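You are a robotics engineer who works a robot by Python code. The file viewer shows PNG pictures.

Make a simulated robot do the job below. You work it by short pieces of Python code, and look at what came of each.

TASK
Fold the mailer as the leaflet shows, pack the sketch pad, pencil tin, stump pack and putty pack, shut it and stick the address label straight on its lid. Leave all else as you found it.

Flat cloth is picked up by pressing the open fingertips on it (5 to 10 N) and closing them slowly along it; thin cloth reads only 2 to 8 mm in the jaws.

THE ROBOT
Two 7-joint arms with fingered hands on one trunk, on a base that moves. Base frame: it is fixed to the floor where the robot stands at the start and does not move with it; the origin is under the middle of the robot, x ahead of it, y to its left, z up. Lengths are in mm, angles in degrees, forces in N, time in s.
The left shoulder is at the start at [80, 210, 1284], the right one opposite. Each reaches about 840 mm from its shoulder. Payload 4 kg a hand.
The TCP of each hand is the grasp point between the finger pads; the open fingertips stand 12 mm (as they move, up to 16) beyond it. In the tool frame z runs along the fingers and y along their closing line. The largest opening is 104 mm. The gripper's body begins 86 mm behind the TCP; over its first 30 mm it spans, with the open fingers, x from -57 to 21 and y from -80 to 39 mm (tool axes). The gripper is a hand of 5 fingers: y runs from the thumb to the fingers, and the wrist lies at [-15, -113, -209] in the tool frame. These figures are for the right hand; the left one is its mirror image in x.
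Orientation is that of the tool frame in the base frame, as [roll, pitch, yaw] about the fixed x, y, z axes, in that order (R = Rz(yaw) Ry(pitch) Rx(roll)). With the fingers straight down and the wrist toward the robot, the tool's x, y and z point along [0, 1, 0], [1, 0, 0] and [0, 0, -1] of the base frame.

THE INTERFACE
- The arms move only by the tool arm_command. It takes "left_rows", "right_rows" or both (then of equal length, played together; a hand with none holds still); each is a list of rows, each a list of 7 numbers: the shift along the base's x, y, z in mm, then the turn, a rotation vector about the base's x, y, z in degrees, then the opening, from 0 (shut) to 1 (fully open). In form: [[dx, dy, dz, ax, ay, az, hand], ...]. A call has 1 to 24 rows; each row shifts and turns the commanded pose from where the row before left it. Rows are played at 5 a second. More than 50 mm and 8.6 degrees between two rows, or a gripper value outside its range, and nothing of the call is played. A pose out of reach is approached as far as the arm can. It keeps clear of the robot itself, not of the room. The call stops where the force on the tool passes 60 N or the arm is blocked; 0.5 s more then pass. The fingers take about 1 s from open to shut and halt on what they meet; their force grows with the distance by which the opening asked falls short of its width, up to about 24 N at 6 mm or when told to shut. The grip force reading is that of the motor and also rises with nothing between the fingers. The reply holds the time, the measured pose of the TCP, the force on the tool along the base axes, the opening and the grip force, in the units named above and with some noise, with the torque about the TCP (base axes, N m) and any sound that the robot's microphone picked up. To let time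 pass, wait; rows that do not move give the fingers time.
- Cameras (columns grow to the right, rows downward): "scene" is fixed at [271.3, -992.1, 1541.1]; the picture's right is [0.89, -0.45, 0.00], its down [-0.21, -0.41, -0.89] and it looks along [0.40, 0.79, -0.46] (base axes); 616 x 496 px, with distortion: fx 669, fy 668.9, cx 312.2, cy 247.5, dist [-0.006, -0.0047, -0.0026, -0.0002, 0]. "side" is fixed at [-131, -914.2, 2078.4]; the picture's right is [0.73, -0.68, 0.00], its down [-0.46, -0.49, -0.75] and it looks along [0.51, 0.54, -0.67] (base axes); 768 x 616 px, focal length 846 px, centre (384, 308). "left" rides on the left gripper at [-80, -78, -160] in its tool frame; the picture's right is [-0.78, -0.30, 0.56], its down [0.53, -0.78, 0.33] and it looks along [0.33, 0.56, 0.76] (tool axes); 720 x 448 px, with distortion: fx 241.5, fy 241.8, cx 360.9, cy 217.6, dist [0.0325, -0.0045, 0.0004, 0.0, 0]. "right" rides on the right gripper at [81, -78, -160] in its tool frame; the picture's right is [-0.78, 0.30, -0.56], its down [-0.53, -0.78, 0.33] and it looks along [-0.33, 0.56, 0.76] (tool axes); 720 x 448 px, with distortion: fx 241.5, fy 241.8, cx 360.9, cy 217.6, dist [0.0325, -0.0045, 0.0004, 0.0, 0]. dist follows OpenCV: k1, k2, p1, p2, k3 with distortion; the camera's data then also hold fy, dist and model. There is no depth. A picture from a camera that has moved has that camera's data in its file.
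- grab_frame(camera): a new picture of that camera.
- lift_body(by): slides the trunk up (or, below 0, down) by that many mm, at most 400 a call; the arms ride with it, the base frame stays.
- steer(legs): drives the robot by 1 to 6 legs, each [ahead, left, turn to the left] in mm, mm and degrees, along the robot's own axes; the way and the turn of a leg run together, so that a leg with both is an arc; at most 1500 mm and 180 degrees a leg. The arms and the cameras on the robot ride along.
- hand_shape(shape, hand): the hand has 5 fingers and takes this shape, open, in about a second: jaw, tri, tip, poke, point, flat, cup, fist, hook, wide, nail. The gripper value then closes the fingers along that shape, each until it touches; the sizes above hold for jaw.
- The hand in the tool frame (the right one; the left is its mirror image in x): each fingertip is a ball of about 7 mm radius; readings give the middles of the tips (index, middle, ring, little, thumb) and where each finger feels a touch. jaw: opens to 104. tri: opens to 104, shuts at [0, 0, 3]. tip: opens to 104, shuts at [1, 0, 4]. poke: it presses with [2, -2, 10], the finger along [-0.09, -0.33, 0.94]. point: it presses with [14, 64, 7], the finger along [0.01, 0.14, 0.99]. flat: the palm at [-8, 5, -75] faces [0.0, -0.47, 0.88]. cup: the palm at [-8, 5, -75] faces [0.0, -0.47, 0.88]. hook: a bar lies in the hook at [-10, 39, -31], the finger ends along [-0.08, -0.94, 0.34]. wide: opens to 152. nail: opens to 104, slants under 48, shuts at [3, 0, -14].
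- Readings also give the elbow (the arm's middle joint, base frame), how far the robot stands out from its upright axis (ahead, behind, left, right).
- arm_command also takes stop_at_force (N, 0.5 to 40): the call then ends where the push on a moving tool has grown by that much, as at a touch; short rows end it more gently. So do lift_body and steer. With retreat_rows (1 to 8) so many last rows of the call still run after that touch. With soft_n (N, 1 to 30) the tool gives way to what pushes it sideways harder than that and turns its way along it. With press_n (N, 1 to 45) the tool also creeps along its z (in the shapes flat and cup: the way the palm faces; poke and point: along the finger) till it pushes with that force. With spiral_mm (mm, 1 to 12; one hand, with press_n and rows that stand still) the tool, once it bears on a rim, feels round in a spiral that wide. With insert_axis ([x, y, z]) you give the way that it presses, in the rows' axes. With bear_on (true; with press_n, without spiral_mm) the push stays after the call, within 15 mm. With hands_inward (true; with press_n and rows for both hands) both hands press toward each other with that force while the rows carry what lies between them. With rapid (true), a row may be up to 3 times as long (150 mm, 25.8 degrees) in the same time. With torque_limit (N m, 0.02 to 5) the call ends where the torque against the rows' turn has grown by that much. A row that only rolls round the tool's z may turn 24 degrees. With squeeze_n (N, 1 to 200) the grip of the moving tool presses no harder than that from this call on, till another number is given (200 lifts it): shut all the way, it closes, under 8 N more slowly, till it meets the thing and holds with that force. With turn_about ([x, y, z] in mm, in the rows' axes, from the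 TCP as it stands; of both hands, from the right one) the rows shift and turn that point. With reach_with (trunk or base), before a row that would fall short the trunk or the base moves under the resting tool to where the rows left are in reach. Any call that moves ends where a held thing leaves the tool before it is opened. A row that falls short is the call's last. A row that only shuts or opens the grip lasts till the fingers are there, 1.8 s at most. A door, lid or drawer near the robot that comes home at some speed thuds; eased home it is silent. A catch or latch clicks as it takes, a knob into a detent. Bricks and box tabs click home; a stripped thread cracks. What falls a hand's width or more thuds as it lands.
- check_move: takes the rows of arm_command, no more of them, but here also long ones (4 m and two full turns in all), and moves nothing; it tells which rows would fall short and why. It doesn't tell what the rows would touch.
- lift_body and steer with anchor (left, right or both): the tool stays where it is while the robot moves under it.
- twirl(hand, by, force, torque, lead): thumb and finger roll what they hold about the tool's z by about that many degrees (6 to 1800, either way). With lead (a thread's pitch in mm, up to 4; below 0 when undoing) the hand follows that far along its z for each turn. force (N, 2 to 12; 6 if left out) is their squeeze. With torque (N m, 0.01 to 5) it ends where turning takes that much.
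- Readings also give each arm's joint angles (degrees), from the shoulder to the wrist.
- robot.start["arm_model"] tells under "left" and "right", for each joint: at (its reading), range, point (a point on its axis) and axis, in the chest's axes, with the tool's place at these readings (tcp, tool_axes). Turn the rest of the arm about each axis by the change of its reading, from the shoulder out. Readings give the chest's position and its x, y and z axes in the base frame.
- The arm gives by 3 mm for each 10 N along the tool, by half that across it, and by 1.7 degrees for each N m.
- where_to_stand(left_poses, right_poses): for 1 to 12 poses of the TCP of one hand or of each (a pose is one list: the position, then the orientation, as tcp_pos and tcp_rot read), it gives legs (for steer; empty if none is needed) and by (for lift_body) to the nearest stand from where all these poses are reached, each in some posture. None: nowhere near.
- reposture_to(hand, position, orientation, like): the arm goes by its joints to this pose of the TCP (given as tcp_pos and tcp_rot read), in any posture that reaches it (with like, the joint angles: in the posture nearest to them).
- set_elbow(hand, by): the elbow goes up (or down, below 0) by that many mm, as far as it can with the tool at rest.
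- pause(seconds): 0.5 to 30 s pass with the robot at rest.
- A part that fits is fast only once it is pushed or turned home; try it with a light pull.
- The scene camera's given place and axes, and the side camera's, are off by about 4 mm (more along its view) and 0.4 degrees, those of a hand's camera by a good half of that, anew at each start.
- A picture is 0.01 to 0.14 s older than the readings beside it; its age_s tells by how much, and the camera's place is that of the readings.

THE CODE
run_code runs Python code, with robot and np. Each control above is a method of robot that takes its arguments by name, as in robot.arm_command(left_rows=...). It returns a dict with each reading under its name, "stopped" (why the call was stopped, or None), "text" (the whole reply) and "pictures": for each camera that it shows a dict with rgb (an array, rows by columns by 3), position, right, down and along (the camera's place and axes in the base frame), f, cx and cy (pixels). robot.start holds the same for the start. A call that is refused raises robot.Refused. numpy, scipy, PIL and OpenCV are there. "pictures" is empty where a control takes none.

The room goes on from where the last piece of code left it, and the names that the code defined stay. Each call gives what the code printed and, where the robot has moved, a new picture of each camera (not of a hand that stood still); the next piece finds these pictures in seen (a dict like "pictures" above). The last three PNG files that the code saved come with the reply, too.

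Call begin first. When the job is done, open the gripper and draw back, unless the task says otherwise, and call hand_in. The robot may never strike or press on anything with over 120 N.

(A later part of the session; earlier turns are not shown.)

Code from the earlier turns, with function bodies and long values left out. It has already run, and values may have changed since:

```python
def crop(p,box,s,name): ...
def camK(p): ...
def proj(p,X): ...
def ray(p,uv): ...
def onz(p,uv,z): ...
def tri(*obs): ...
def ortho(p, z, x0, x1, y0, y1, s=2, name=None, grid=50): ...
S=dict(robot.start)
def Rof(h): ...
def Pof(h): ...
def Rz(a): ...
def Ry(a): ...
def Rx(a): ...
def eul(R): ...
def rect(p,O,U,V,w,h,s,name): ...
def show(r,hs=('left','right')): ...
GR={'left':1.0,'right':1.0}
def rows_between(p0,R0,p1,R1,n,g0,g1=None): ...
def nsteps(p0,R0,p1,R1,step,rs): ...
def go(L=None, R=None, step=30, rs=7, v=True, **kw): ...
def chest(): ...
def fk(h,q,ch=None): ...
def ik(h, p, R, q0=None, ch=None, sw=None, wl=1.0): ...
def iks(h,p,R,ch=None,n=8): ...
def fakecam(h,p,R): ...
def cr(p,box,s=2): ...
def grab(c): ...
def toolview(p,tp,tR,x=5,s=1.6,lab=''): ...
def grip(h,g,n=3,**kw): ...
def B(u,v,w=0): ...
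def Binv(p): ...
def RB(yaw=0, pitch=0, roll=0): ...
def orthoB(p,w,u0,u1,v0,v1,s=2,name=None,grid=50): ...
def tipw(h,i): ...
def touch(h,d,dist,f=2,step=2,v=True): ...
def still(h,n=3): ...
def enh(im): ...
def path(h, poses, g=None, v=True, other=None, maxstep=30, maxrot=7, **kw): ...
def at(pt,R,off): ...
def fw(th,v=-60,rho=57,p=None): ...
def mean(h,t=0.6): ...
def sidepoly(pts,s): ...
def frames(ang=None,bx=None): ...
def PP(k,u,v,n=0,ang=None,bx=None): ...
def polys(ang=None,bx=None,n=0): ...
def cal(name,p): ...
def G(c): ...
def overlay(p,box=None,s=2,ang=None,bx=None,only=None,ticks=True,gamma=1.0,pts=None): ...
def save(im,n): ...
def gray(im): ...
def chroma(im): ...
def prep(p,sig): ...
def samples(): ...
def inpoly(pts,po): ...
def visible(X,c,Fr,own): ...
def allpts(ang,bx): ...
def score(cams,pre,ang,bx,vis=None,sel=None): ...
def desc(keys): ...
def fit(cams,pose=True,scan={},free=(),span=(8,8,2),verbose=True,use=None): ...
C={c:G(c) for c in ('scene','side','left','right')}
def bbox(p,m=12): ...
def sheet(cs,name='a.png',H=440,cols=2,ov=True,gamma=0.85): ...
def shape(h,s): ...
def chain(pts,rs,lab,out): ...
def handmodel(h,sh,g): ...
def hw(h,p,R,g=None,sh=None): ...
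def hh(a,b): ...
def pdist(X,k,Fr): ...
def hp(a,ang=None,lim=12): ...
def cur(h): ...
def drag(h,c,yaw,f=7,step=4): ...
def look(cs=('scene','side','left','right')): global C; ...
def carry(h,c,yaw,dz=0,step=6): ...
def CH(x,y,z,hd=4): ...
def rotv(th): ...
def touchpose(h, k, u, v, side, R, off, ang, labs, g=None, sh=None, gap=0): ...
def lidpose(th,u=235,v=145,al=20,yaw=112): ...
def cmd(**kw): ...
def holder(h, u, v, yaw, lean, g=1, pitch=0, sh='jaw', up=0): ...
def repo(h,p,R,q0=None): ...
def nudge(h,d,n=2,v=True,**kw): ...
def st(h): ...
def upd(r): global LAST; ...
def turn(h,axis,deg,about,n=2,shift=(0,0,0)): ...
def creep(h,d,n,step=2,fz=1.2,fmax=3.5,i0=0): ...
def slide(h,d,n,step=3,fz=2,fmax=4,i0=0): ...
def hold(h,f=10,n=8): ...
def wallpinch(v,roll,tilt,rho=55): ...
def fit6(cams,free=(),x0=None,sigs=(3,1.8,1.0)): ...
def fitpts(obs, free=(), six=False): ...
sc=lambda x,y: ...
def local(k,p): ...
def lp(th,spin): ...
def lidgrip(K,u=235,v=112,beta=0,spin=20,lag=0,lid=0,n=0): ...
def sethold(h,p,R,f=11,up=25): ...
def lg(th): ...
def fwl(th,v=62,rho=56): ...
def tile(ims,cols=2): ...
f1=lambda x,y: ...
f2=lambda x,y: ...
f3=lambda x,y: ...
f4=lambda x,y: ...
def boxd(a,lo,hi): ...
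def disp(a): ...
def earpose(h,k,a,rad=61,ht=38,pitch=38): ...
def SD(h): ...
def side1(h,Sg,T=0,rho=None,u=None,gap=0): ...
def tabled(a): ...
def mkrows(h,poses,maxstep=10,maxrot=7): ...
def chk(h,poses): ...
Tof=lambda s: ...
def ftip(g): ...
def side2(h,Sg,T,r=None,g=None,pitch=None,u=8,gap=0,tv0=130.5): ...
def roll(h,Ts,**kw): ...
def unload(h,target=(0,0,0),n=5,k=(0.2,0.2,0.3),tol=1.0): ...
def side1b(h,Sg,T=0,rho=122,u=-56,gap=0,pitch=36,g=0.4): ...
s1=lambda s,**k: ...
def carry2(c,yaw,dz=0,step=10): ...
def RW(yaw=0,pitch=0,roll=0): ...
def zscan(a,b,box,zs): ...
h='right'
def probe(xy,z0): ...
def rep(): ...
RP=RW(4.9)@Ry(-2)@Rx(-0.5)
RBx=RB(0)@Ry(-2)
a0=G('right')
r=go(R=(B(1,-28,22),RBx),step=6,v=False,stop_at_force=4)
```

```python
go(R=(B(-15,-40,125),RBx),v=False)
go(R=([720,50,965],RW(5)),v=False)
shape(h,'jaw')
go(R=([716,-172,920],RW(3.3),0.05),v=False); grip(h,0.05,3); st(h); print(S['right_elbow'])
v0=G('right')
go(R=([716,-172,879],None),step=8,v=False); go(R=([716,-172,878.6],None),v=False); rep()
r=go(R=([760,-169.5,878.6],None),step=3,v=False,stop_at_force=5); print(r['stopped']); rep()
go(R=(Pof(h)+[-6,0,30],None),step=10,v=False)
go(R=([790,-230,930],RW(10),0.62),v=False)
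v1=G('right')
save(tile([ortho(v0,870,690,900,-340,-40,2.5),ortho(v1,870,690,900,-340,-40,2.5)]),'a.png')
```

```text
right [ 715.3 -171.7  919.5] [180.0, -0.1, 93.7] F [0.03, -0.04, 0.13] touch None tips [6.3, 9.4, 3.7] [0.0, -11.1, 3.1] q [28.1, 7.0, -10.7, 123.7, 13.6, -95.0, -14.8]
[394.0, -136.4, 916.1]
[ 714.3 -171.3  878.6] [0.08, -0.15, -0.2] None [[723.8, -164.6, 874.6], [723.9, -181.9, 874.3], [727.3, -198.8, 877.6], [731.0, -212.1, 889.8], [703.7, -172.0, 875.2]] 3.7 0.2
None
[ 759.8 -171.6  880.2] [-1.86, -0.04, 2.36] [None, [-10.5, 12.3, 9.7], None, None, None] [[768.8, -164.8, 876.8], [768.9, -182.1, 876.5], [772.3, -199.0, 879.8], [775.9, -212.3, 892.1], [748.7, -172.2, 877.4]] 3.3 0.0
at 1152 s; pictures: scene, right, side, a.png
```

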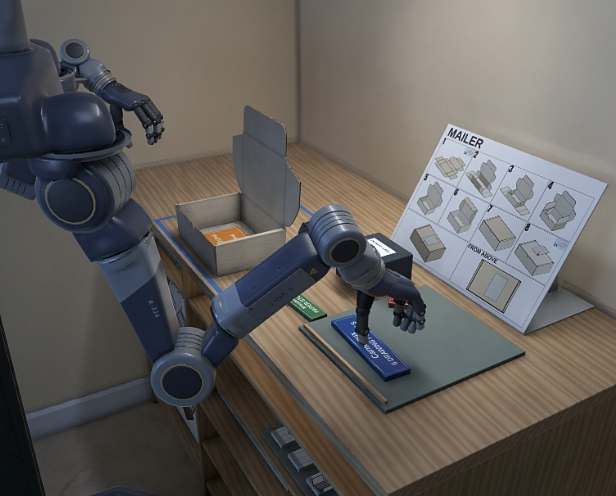

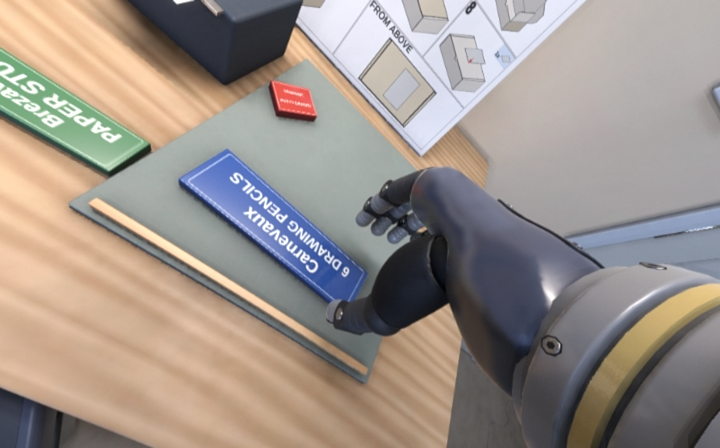

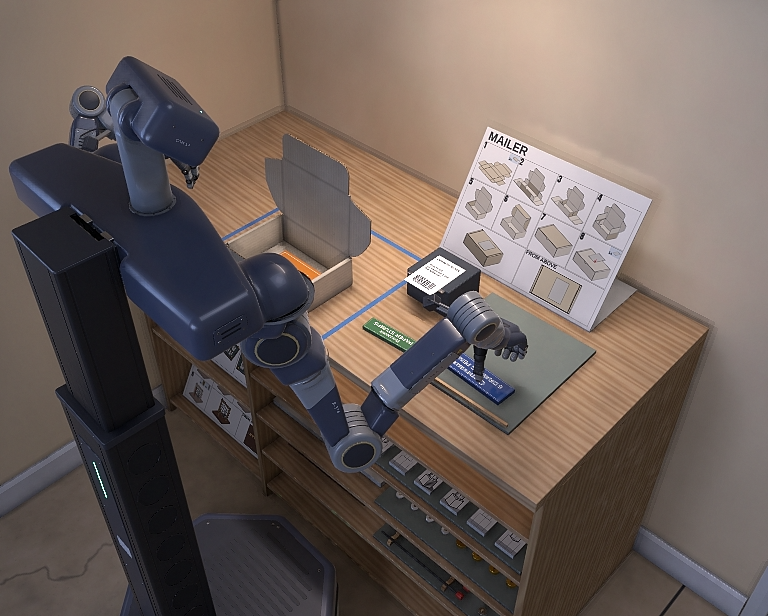

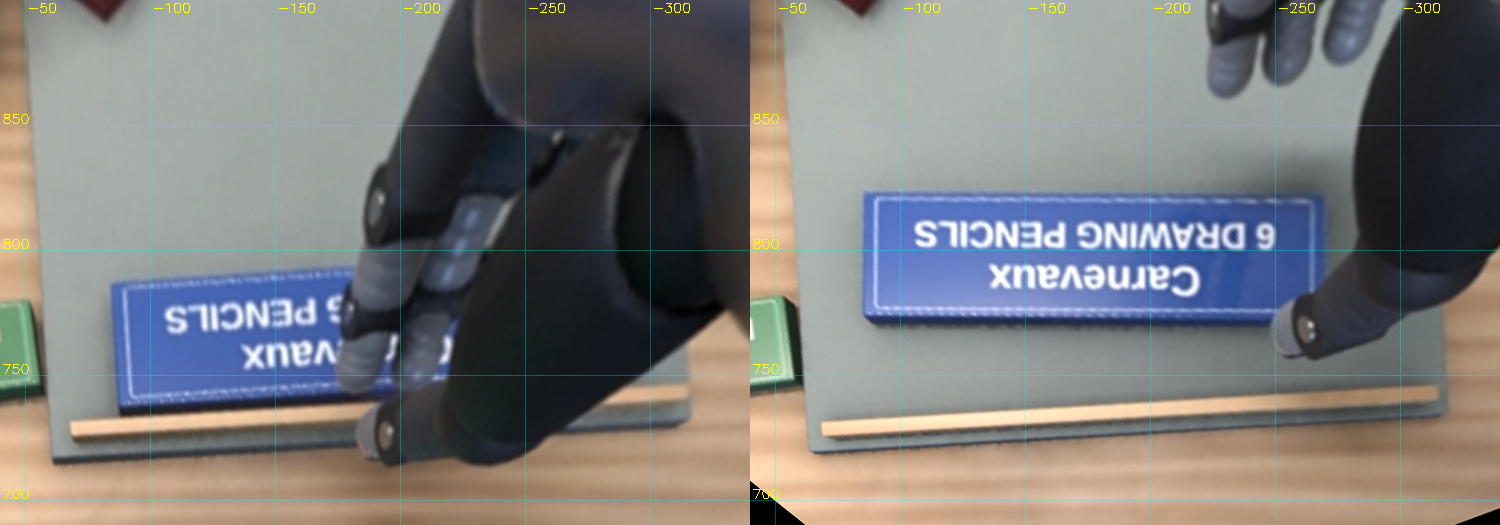

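```python
RT=RW(-0.5)@Ry(-1)
go(R=([798,-174,895],RT,0.62),v=False); go(R=([798,-174,873],RT),step=5,v=False)
cmd(right_rows=[[0,0,0,0,0,0,GR[h]]]*8,press_n=1.5,insert_axis=[0,0,-1]); rep()
grip(h,0,6,squeeze_n=10); rep()
go(R=(Pof(h)+[0,0,12],None),step=2,v=False); rep(); a0=G('right')
upd(robot.pause(seconds=2)); rep()
look()
save(tile([cr(a0,(100,80,460,400),2),cr(C['right'],(100,80,460,400),2),cr(C['scene'],(290,280,440,400),5)]),'a.png')
```

```text
[ 797.2 -174.   869.8] [-0.05, -0.22, 2.18] [[10.1, 42.7, 10.7], [-7.8, 38.5, 12.4], None, None, None] [[836.0, -168.8, 865.2], [836.5, -185.8, 866.4], [836.5, -202.4, 869.9], [838.6, -217.0, 882.4], [756.5, -173.8, 867.0]] 62.5 0.1
[ 798.3 -173.5  871. ] [1.65, 0.01, 2.74] [[7.7, 25.6, 6.7], [-11.1, 22.9, 3.2], [-27.7, 23.1, 2.2], None, [0.7, -27.6, 2.6]] [[826.7, -168.1, 866.9], [826.9, -184.8, 867.6], [825.2, -201.9, 870.5], [820.0, -216.6, 883.2], [764.8, -172.7, 867.5]] 43.6 9.7
[ 797.4 -173.8  881.1] [0.0, -0.16, -0.65] [[7.7, 23.3, 4.1], [-12.1, 22.3, 3.8], [-26.5, 21.9, 3.1], None, [0.3, -26.6, 3.3]] [[823.7, -167.0, 876.6], [825.0, -184.8, 877.3], [824.2, -202.4, 880.6], [820.5, -217.8, 893.1], [764.3, -173.0, 878.0]] 42.3 10.2
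[ 797.8 -173.9  881.1] [-0.46, -0.24, -0.6] [[5.8, 21.5, 4.1], [-11.0, 21.8, 2.6], [-27.2, 22.4, 1.7], None, [0.4, -27.7, 2.5]] [[824.8, -167.9, 877.5], [824.5, -185.6, 878.1], [825.0, -200.9, 881.3], [821.0, -217.9, 893.5], [764.8, -173.1, 878.4]] 43.0 9.7
at 1164 s; pictures: scene, right, side, a.png
```

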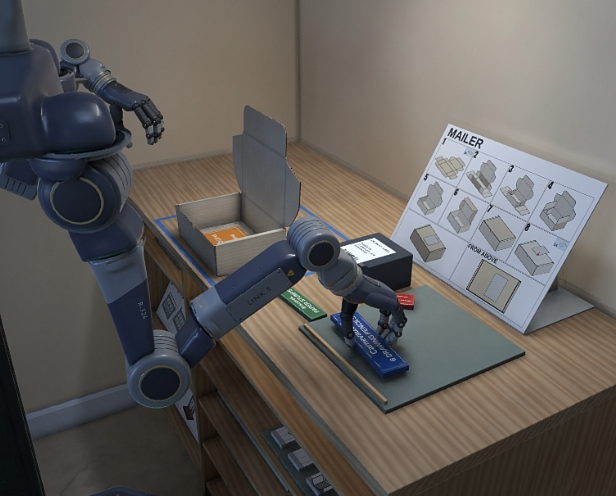

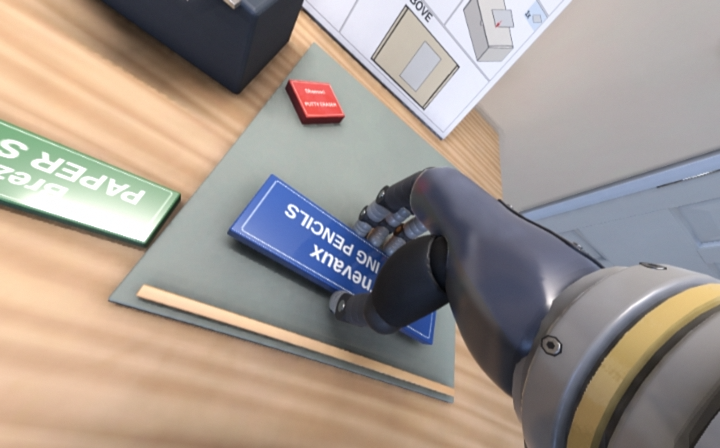

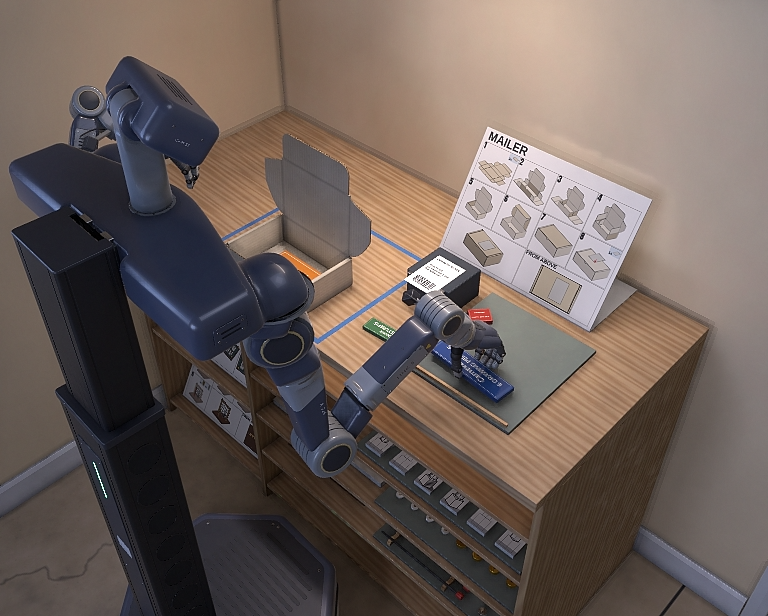

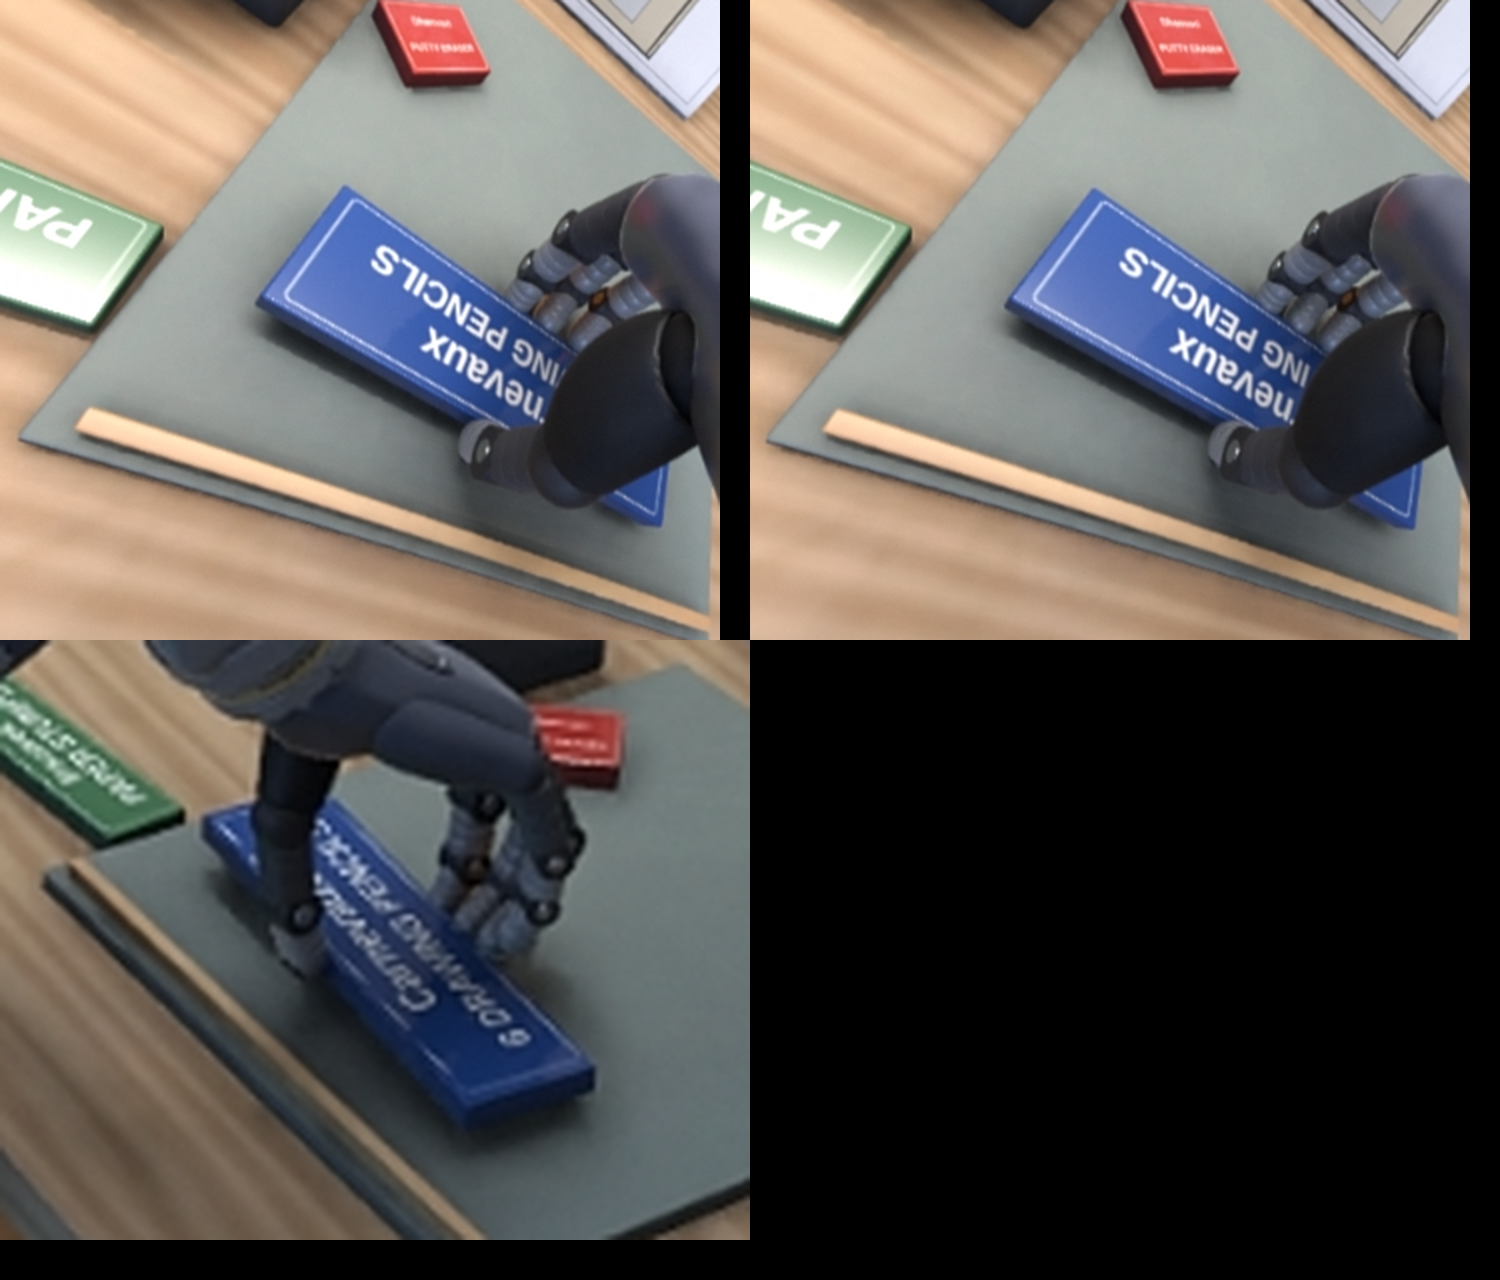

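```python
RBx=RB(0)@Ry(-1)
r=path(h,[(np.array([785,-150,900]),RT),(np.array([745,-20,915]),RBx),(np.array([738,60,950]),RBx),(B(10,-40,102),RBx),(B(24,3.5,98),RBx)],maxstep=22)
look()
z=Pof(h)[2]-850-1
save(tile([orthoB(C['right'],z,-110,110,-140,140,2.5),cr(C['left'],(340,90,520,290),3.3)]),'a.png')
```

```text
R p=[755.5, 317.5, 947.6] rot=[180.0, 0.9, 92.4] F=[-0.5, 0.5, -0.6] w=43.2 g=9.8
t=1170.5 stopped=None right_touch: [[5.5, 22.0, 3.9], [-10.9, 22.6, 2.6], [-27.3, 21.8, 2.4], -, [0.5, -28.0, 2.5]] | right joints allow a turn about the tool's z of: [50.0, -130.0]
at 1170 s; pictures: scene, right, side, a.png
```

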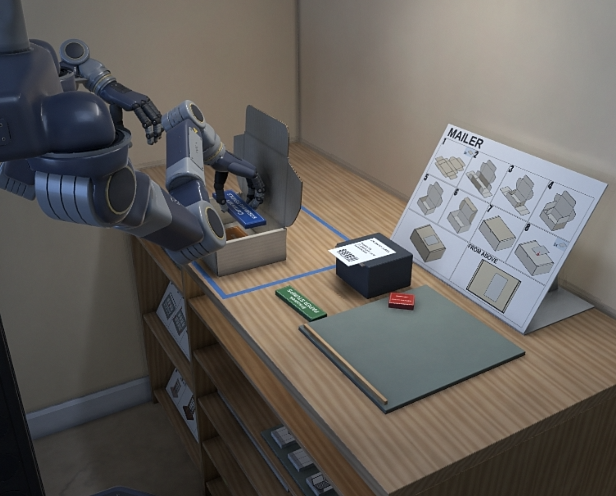

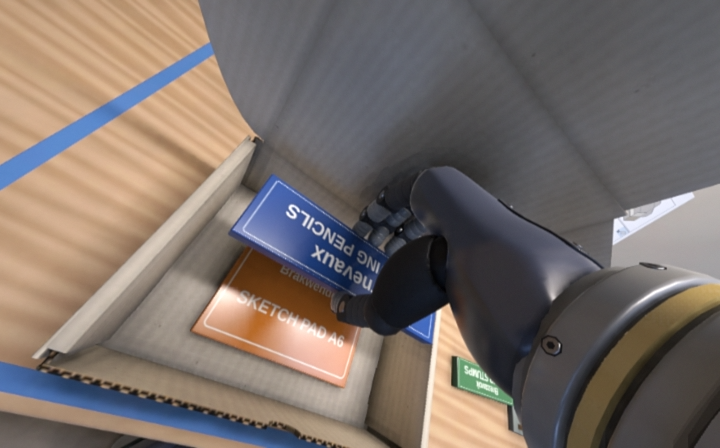

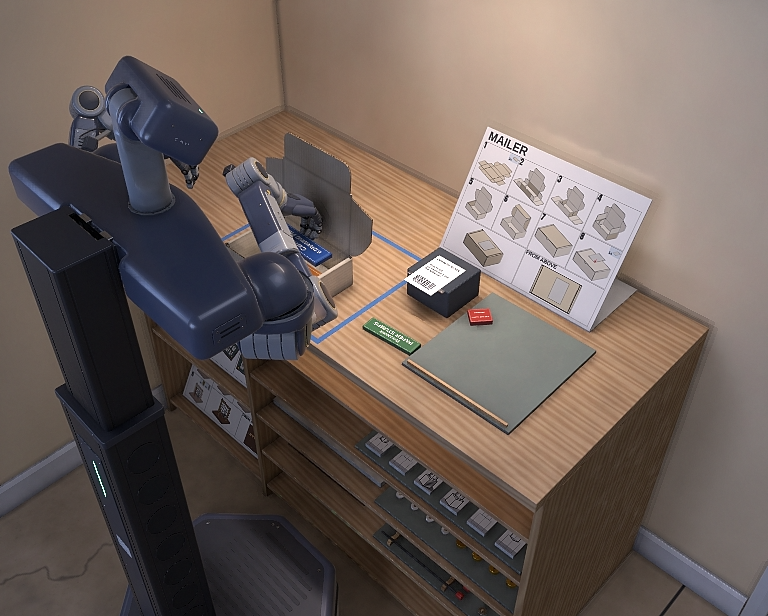

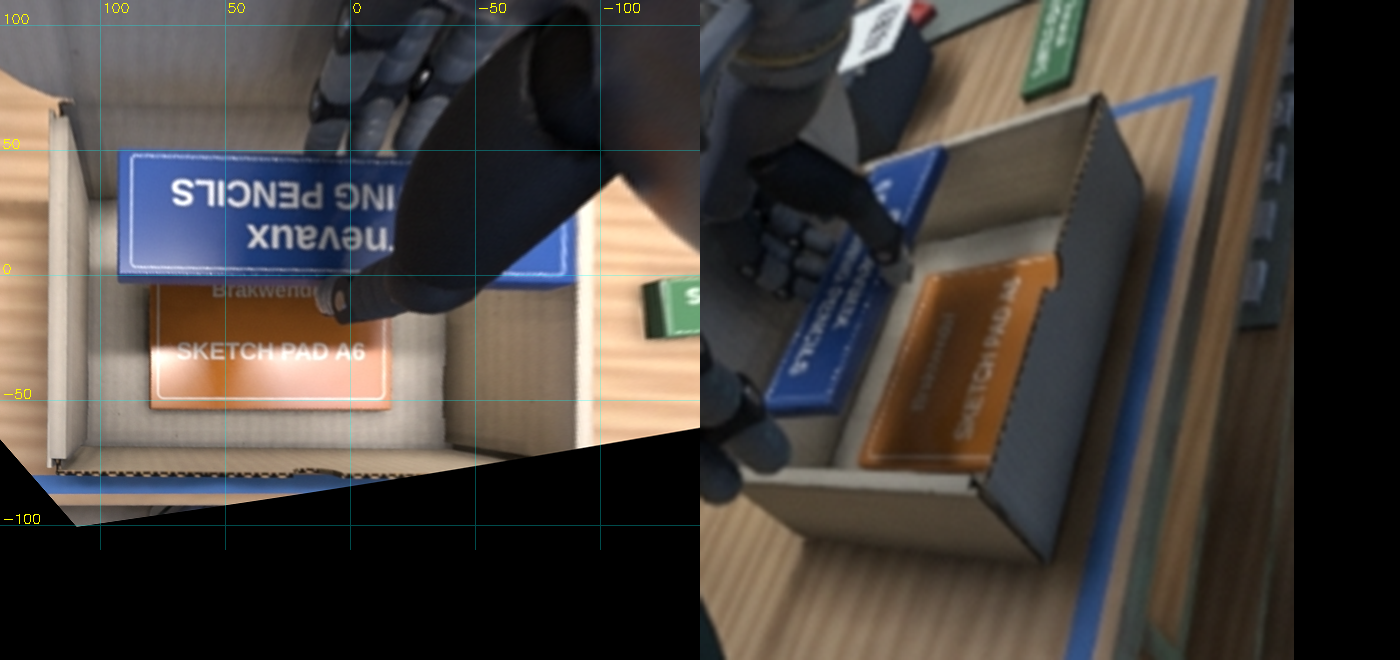

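```python
RBx=RB(0.8)@Ry(-1)
go(R=(B(17,3,90),RBx),step=8,v=False)
go(R=(B(16,3,32),RBx),step=8,v=False); rep()
go(R=(B(16,3,21.5),RBx),step=2.5,v=False); rep()
grip(h,0.56,5,squeeze_n=200); rep()
go(R=(B(14,3,45),RBx),step=6,v=False)
go(R=(B(-5,-10,115),RBx,0.48),step=14,v=False)
fit(look(),pose=True,free=['lid'])
save(tile([orthoB(C['right'],20,-110,110,-140,140,2.5),cr(C['left'],(340,90,520,290),3.3),ortho(C['side'],863,680,860,-80,120,3)]),'a.png')
```

```text
[745.8 318.6 879.6] [0.21, -0.11, -0.14] [[5.2, 21.4, 4.2], [-11.2, 22.5, 3.7], [-26.8, 22.3, 2.9], None, [0.2, -28.1, 3.6]] [[772.4, 326.2, 876.3], [773.3, 308.6, 876.9], [774.1, 292.7, 880.5], [771.9, 276.2, 892.5], [713.1, 316.4, 876.3]] 43.2 9.7
[746.8 314.5 872.9] [-0.19, -0.43, 2.31] [[6.7, 23.9, 6.6], [-11.0, 21.9, 3.1], [-27.3, 22.3, 2.4], None, [0.0, -28.8, 2.9]] [[772.7, 321.4, 869.0], [774.3, 304.8, 870.0], [775.2, 289.0, 873.6], [773.1, 272.4, 885.6], [714.0, 312.1, 869.3]] 43.3 10.0
[746.4 315.7 873.2] [-1.52, -0.06, 1.05] [None, [-11.0, 65.0, -35.9], None, None, [3.4, -40.0, 13.1]] [[782.7, 323.6, 869.0], [784.2, 306.7, 869.3], [783.8, 291.0, 874.1], [788.7, 277.6, 886.2], [709.7, 313.0, 870.5]] 58.3 0.1
box [734.5 314.5 850. ] 2.33 {'F': 90, 'K': 90, 'lid': -6, 'eFL': 90, 'eKL': 90, 'DL': -1, 'SL': 90, 'PL': 90, 'IL': 90, 'eFR': 90, 'eKR': 90, 'SR': 90, 'PR': 90, 'IR': 90} score 459
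at 1181 s; pictures: scene, right, side, a.png
```

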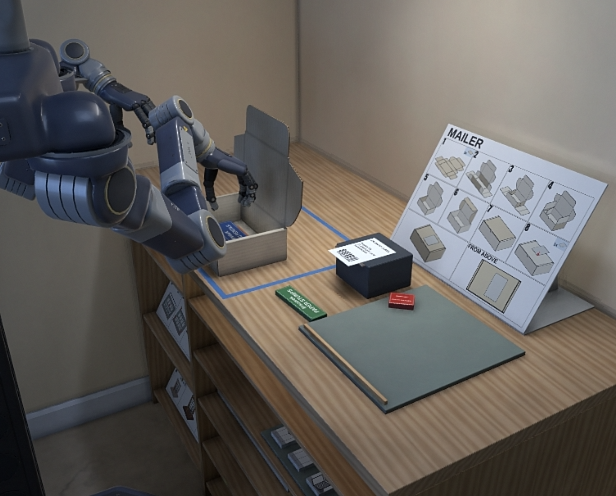

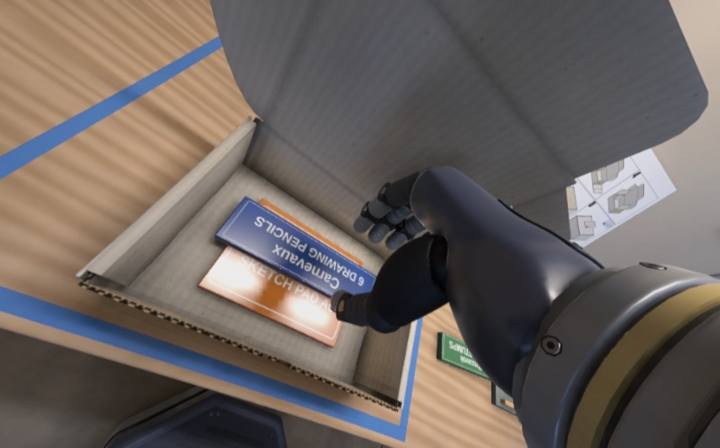

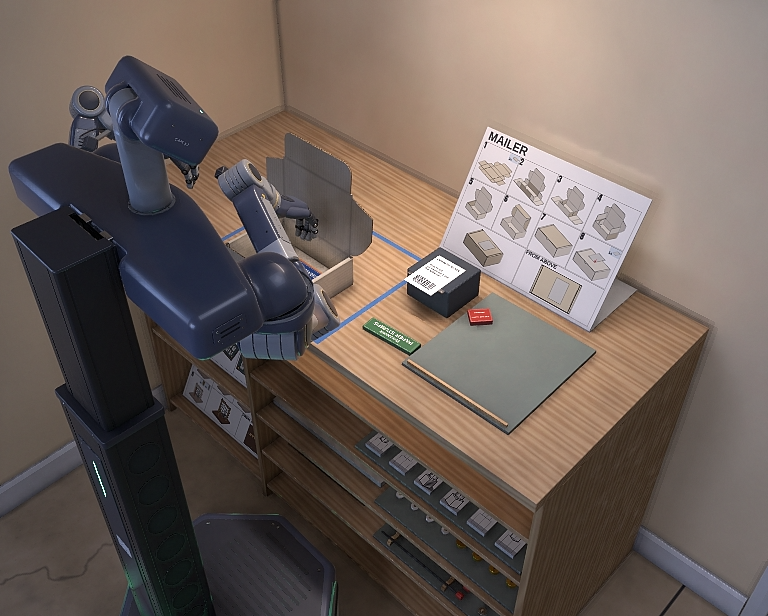

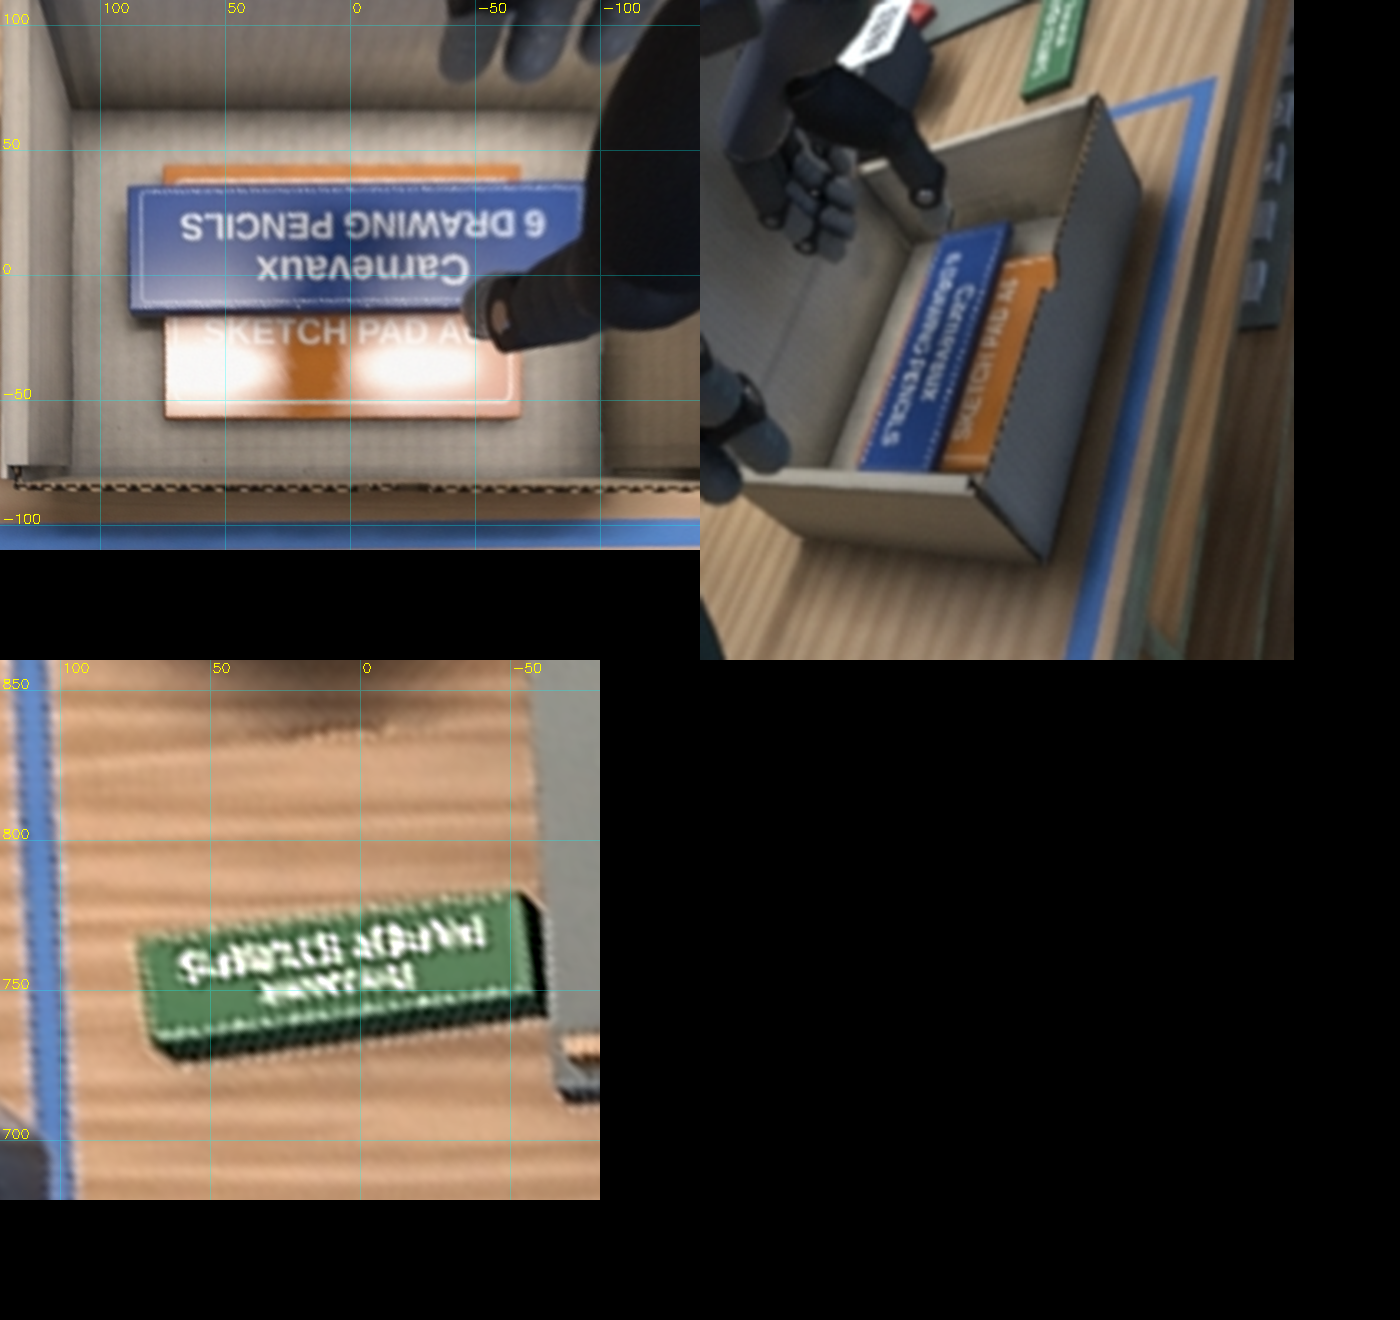

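```python
go(R=(B(-20,-60,125),RB(3)),v=False)
STC=np.array([758.5,9.5]); STY=7.0
RS=RW(STY)
pg=np.r_[STC+Rz(STY)[:2,:2]@[0,4],862]
go(R=([740,60,965],RS,0.5),v=False)
go(R=(pg+[0,0,40],RS,0.5),v=False)
v1=G('right')
save(tile([ortho(v1,863,690,840,-80,110,4)]),'a.png'); st(h); print(S['right_elbow'])
```

```text
right [758.4  12.  903.3] [179.7, -0.1, 96.7] F [-1.52, -0.06, 1.05] touch None tips [6.0, 33.6, 3.9] [0.2, -33.8, 2.5] q [2.8, 15.0, -28.0, 111.9, -4.9, -89.7, 18.8]
[441.2, -137.8, 921.9]
at 1185 s; pictures: scene, right, side, a.png
```

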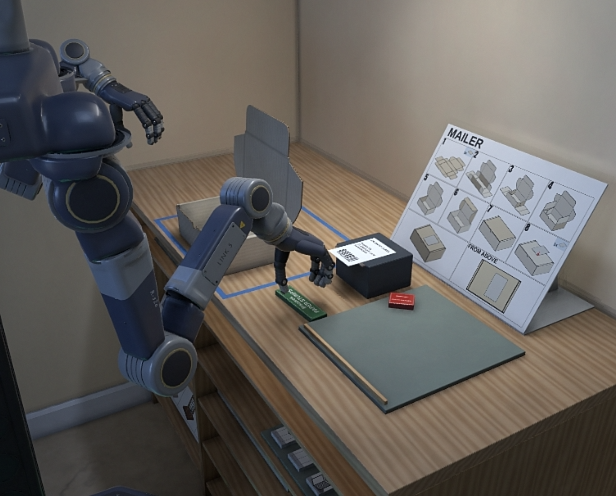

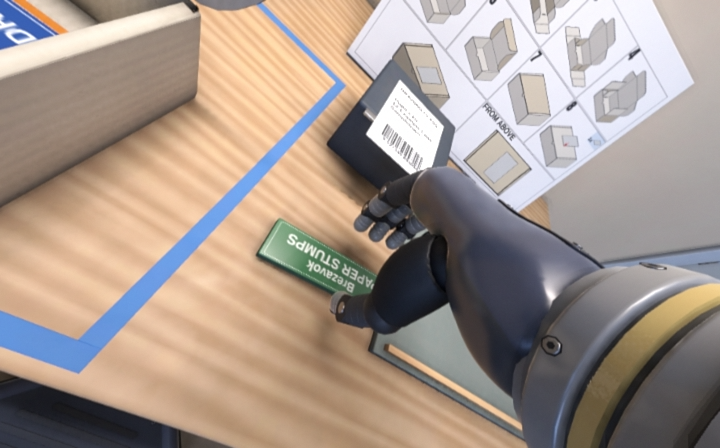

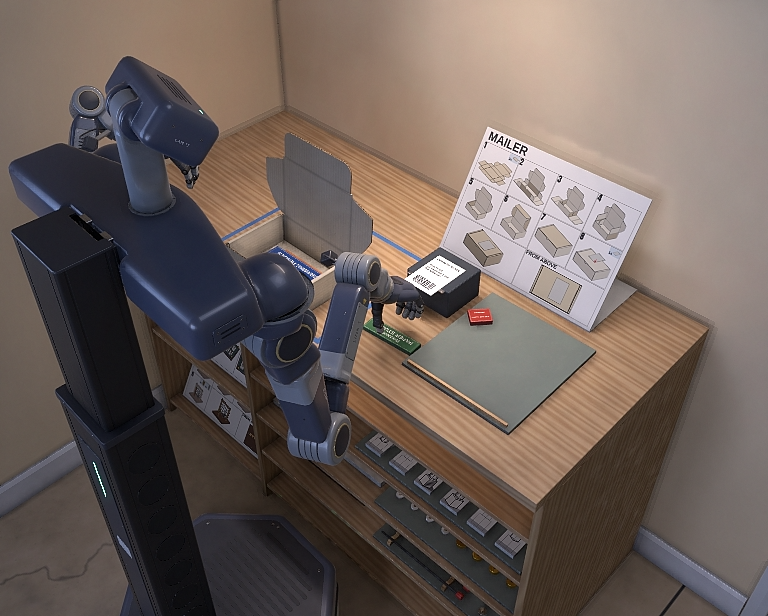

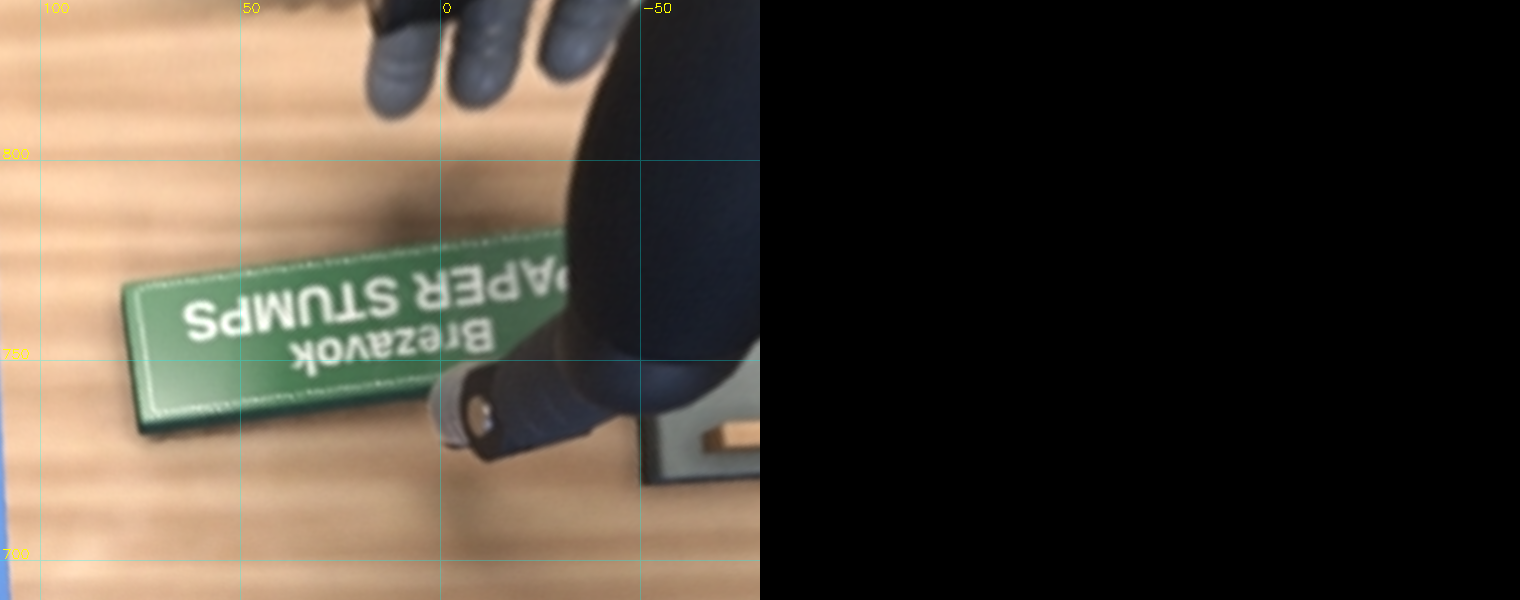

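```python
RS=RW(7.2)
go(R=([760.5,16.5,875],RS,0.5),step=10,v=False); go(R=([760.5,16.5,863],RS),step=4,v=False)
cmd(right_rows=[[0,0,0,0,0,0,GR[h]]]*6,press_n=1.2,insert_axis=[0,0,-1]); rep()
grip(h,0,6,squeeze_n=10); rep()
go(R=(Pof(h)+[0,0,15],None),step=3,v=False); rep()
RBx=RB(0.5)
if S['right_gripper_width']>25:
    r=path(h,[(np.array([745,40,915]),RS),(np.array([740,80,950]),RBx),(B(5,-40,102),RBx),(B(12.5,24,95),RBx),(B(12.5,24,55),RBx)],maxstep=20)
look()
z=Pof(h)[2]-850+1
save(tile([orthoB(C['right'],z,-110,110,-140,140,2.5),orthoB(C['right'],20,-110,110,-140,140,2.5)]),'a.png')
```

```text
[761.3  16.  862.8] [-0.49, 0.37, 1.97] [[10.2, 35.2, 11.9], [-8.0, 31.9, 12.3], None, None, None] [[793.8, 26.3, 858.8], [794.5, 9.2, 858.8], [797.7, -5.7, 863.3], [801.3, -20.7, 875.6], [727.7, 11.8, 860.2]] 51.4 0.0
[761.5  15.7 863.1] [0.89, -0.31, 3.41] [[8.3, 19.4, 7.1], [-10.8, 16.1, 2.9], [-26.5, 16.1, 2.6], None, [0.5, -19.4, 3.1]] [[781.2, 24.8, 858.8], [784.2, 7.6, 859.1], [786.2, -9.6, 862.9], [783.7, -24.4, 874.8], [737.7, 13.6, 860.0]] 29.7 10.2
[760.5  15.1 875.4] [-0.11, -0.32, 0.05] [[6.0, 15.7, 4.2], [-9.8, 15.6, 3.4], [-27.8, 16.3, 1.8], None, [-0.3, -20.2, 3.1]] [[780.2, 24.6, 870.9], [782.1, 7.5, 871.1], [785.2, -9.9, 875.1], [782.8, -24.6, 887.0], [735.8, 12.3, 872.0]] 28.2 10.2
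R p=[745.7, 337.7, 905.8] rot=[-180.0, -0.2, 92.8] F=[-0.5, 0.3, -0.8] w=29.6 g=10.5
t=1198.1 stopped=None right_touch: [[5.7, 15.4, 3.9], [-11.3, 16.0, 2.5], [-27.0, 15.1, 2.8], -, [-0.3, -20.4, 2.9]] | right joints allow a turn about the tool's z of: [40.0, -120.0]
at 1198 s; pictures: scene, right, side, a.png
```

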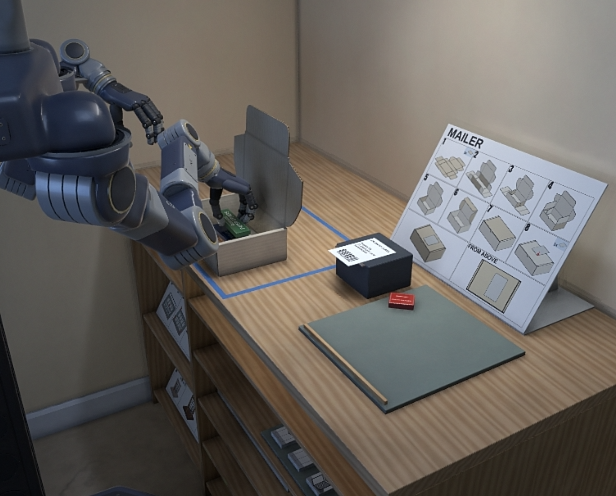

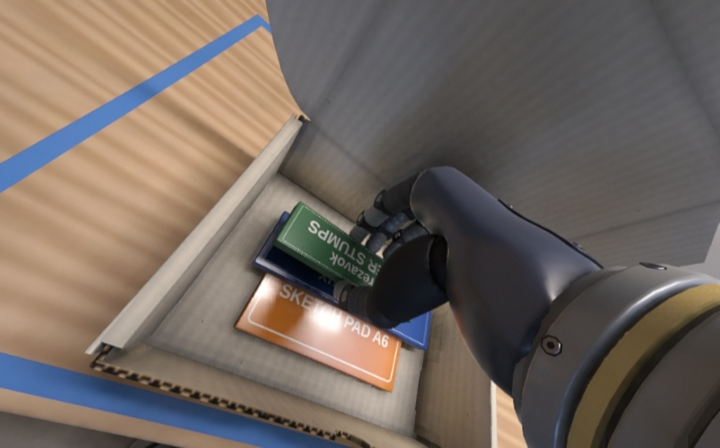

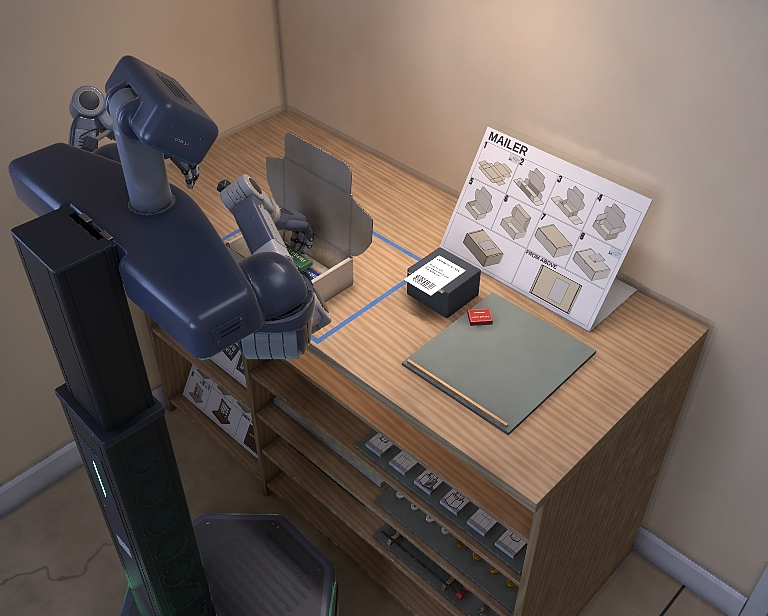

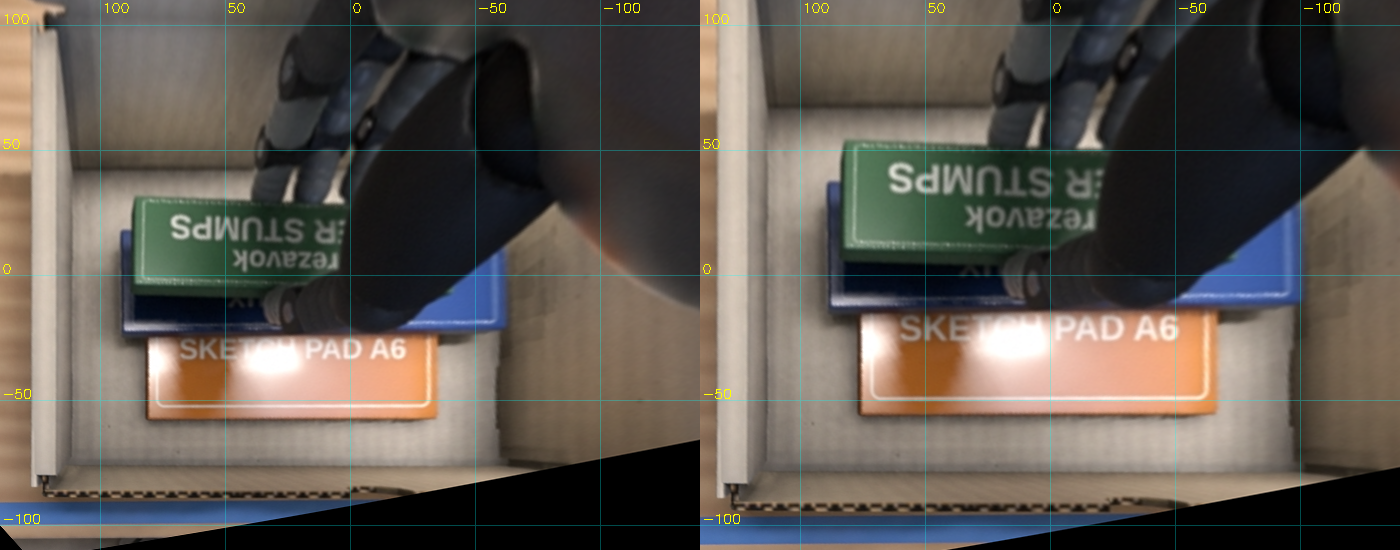

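```python
RBx=RB(2)
go(R=(B(12.5,23,42),RBx),step=6,v=False)
go(R=(B(12.5,23,34),RBx),step=2,v=False); rep()
grip(h,0.45,5,squeeze_n=200); rep()
go(R=(B(11,23,55),RBx),step=6,v=False)
go(R=(B(-5,-10,115),RBx,0.48),step=14,v=False)
a0=G('right')
go(R=(B(-20,-60,125),RB(3)),v=False)
go(R=([745,40,965],RW(10),0.5),v=False)
go(R=([830,-140,935],RW(20),0.5),v=False)
v1=G('right')
save(tile([orthoB(a0,21,-110,110,-140,140,2.5),ortho(v1,873,860,1000,-150,0,4),ortho(G('side'),873,860,1000,-150,0,4)]),'a.png'); st(h); print(S['right_elbow'])
```

```text
[746.  338.  884.4] [-0.18, 0.23, 0.3] [[6.9, 15.7, 5.3], [-11.3, 16.1, 4.2], [-28.3, 15.0, 2.3], None, [-0.7, -20.1, 3.2]] [[766.2, 346.2, 880.0], [767.7, 327.7, 881.1], [769.5, 311.5, 884.0], [766.4, 296.8, 895.8], [721.2, 336.2, 881.1]] 29.6 9.6
[746.1 337.9 884.4] [0.19, -0.14, -0.18] None [[777.0, 346.3, 879.9], [777.0, 329.9, 880.9], [778.6, 312.7, 884.0], [781.8, 298.8, 896.2], [714.7, 336.1, 881.3]] 46.4 0.1
right [ 827.8 -143.8  936.6] [180.0, 0.1, 110.0] F [0.19, -0.14, -0.18] touch None tips [5.4, 31.6, 4.1] [-0.3, -34.4, 2.6] q [22.4, 29.4, -13.3, 99.5, 23.1, -93.4, -19.8]
[501.6, -177.4, 946.5]
at 1211 s; pictures: scene, right, side, a.png
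```

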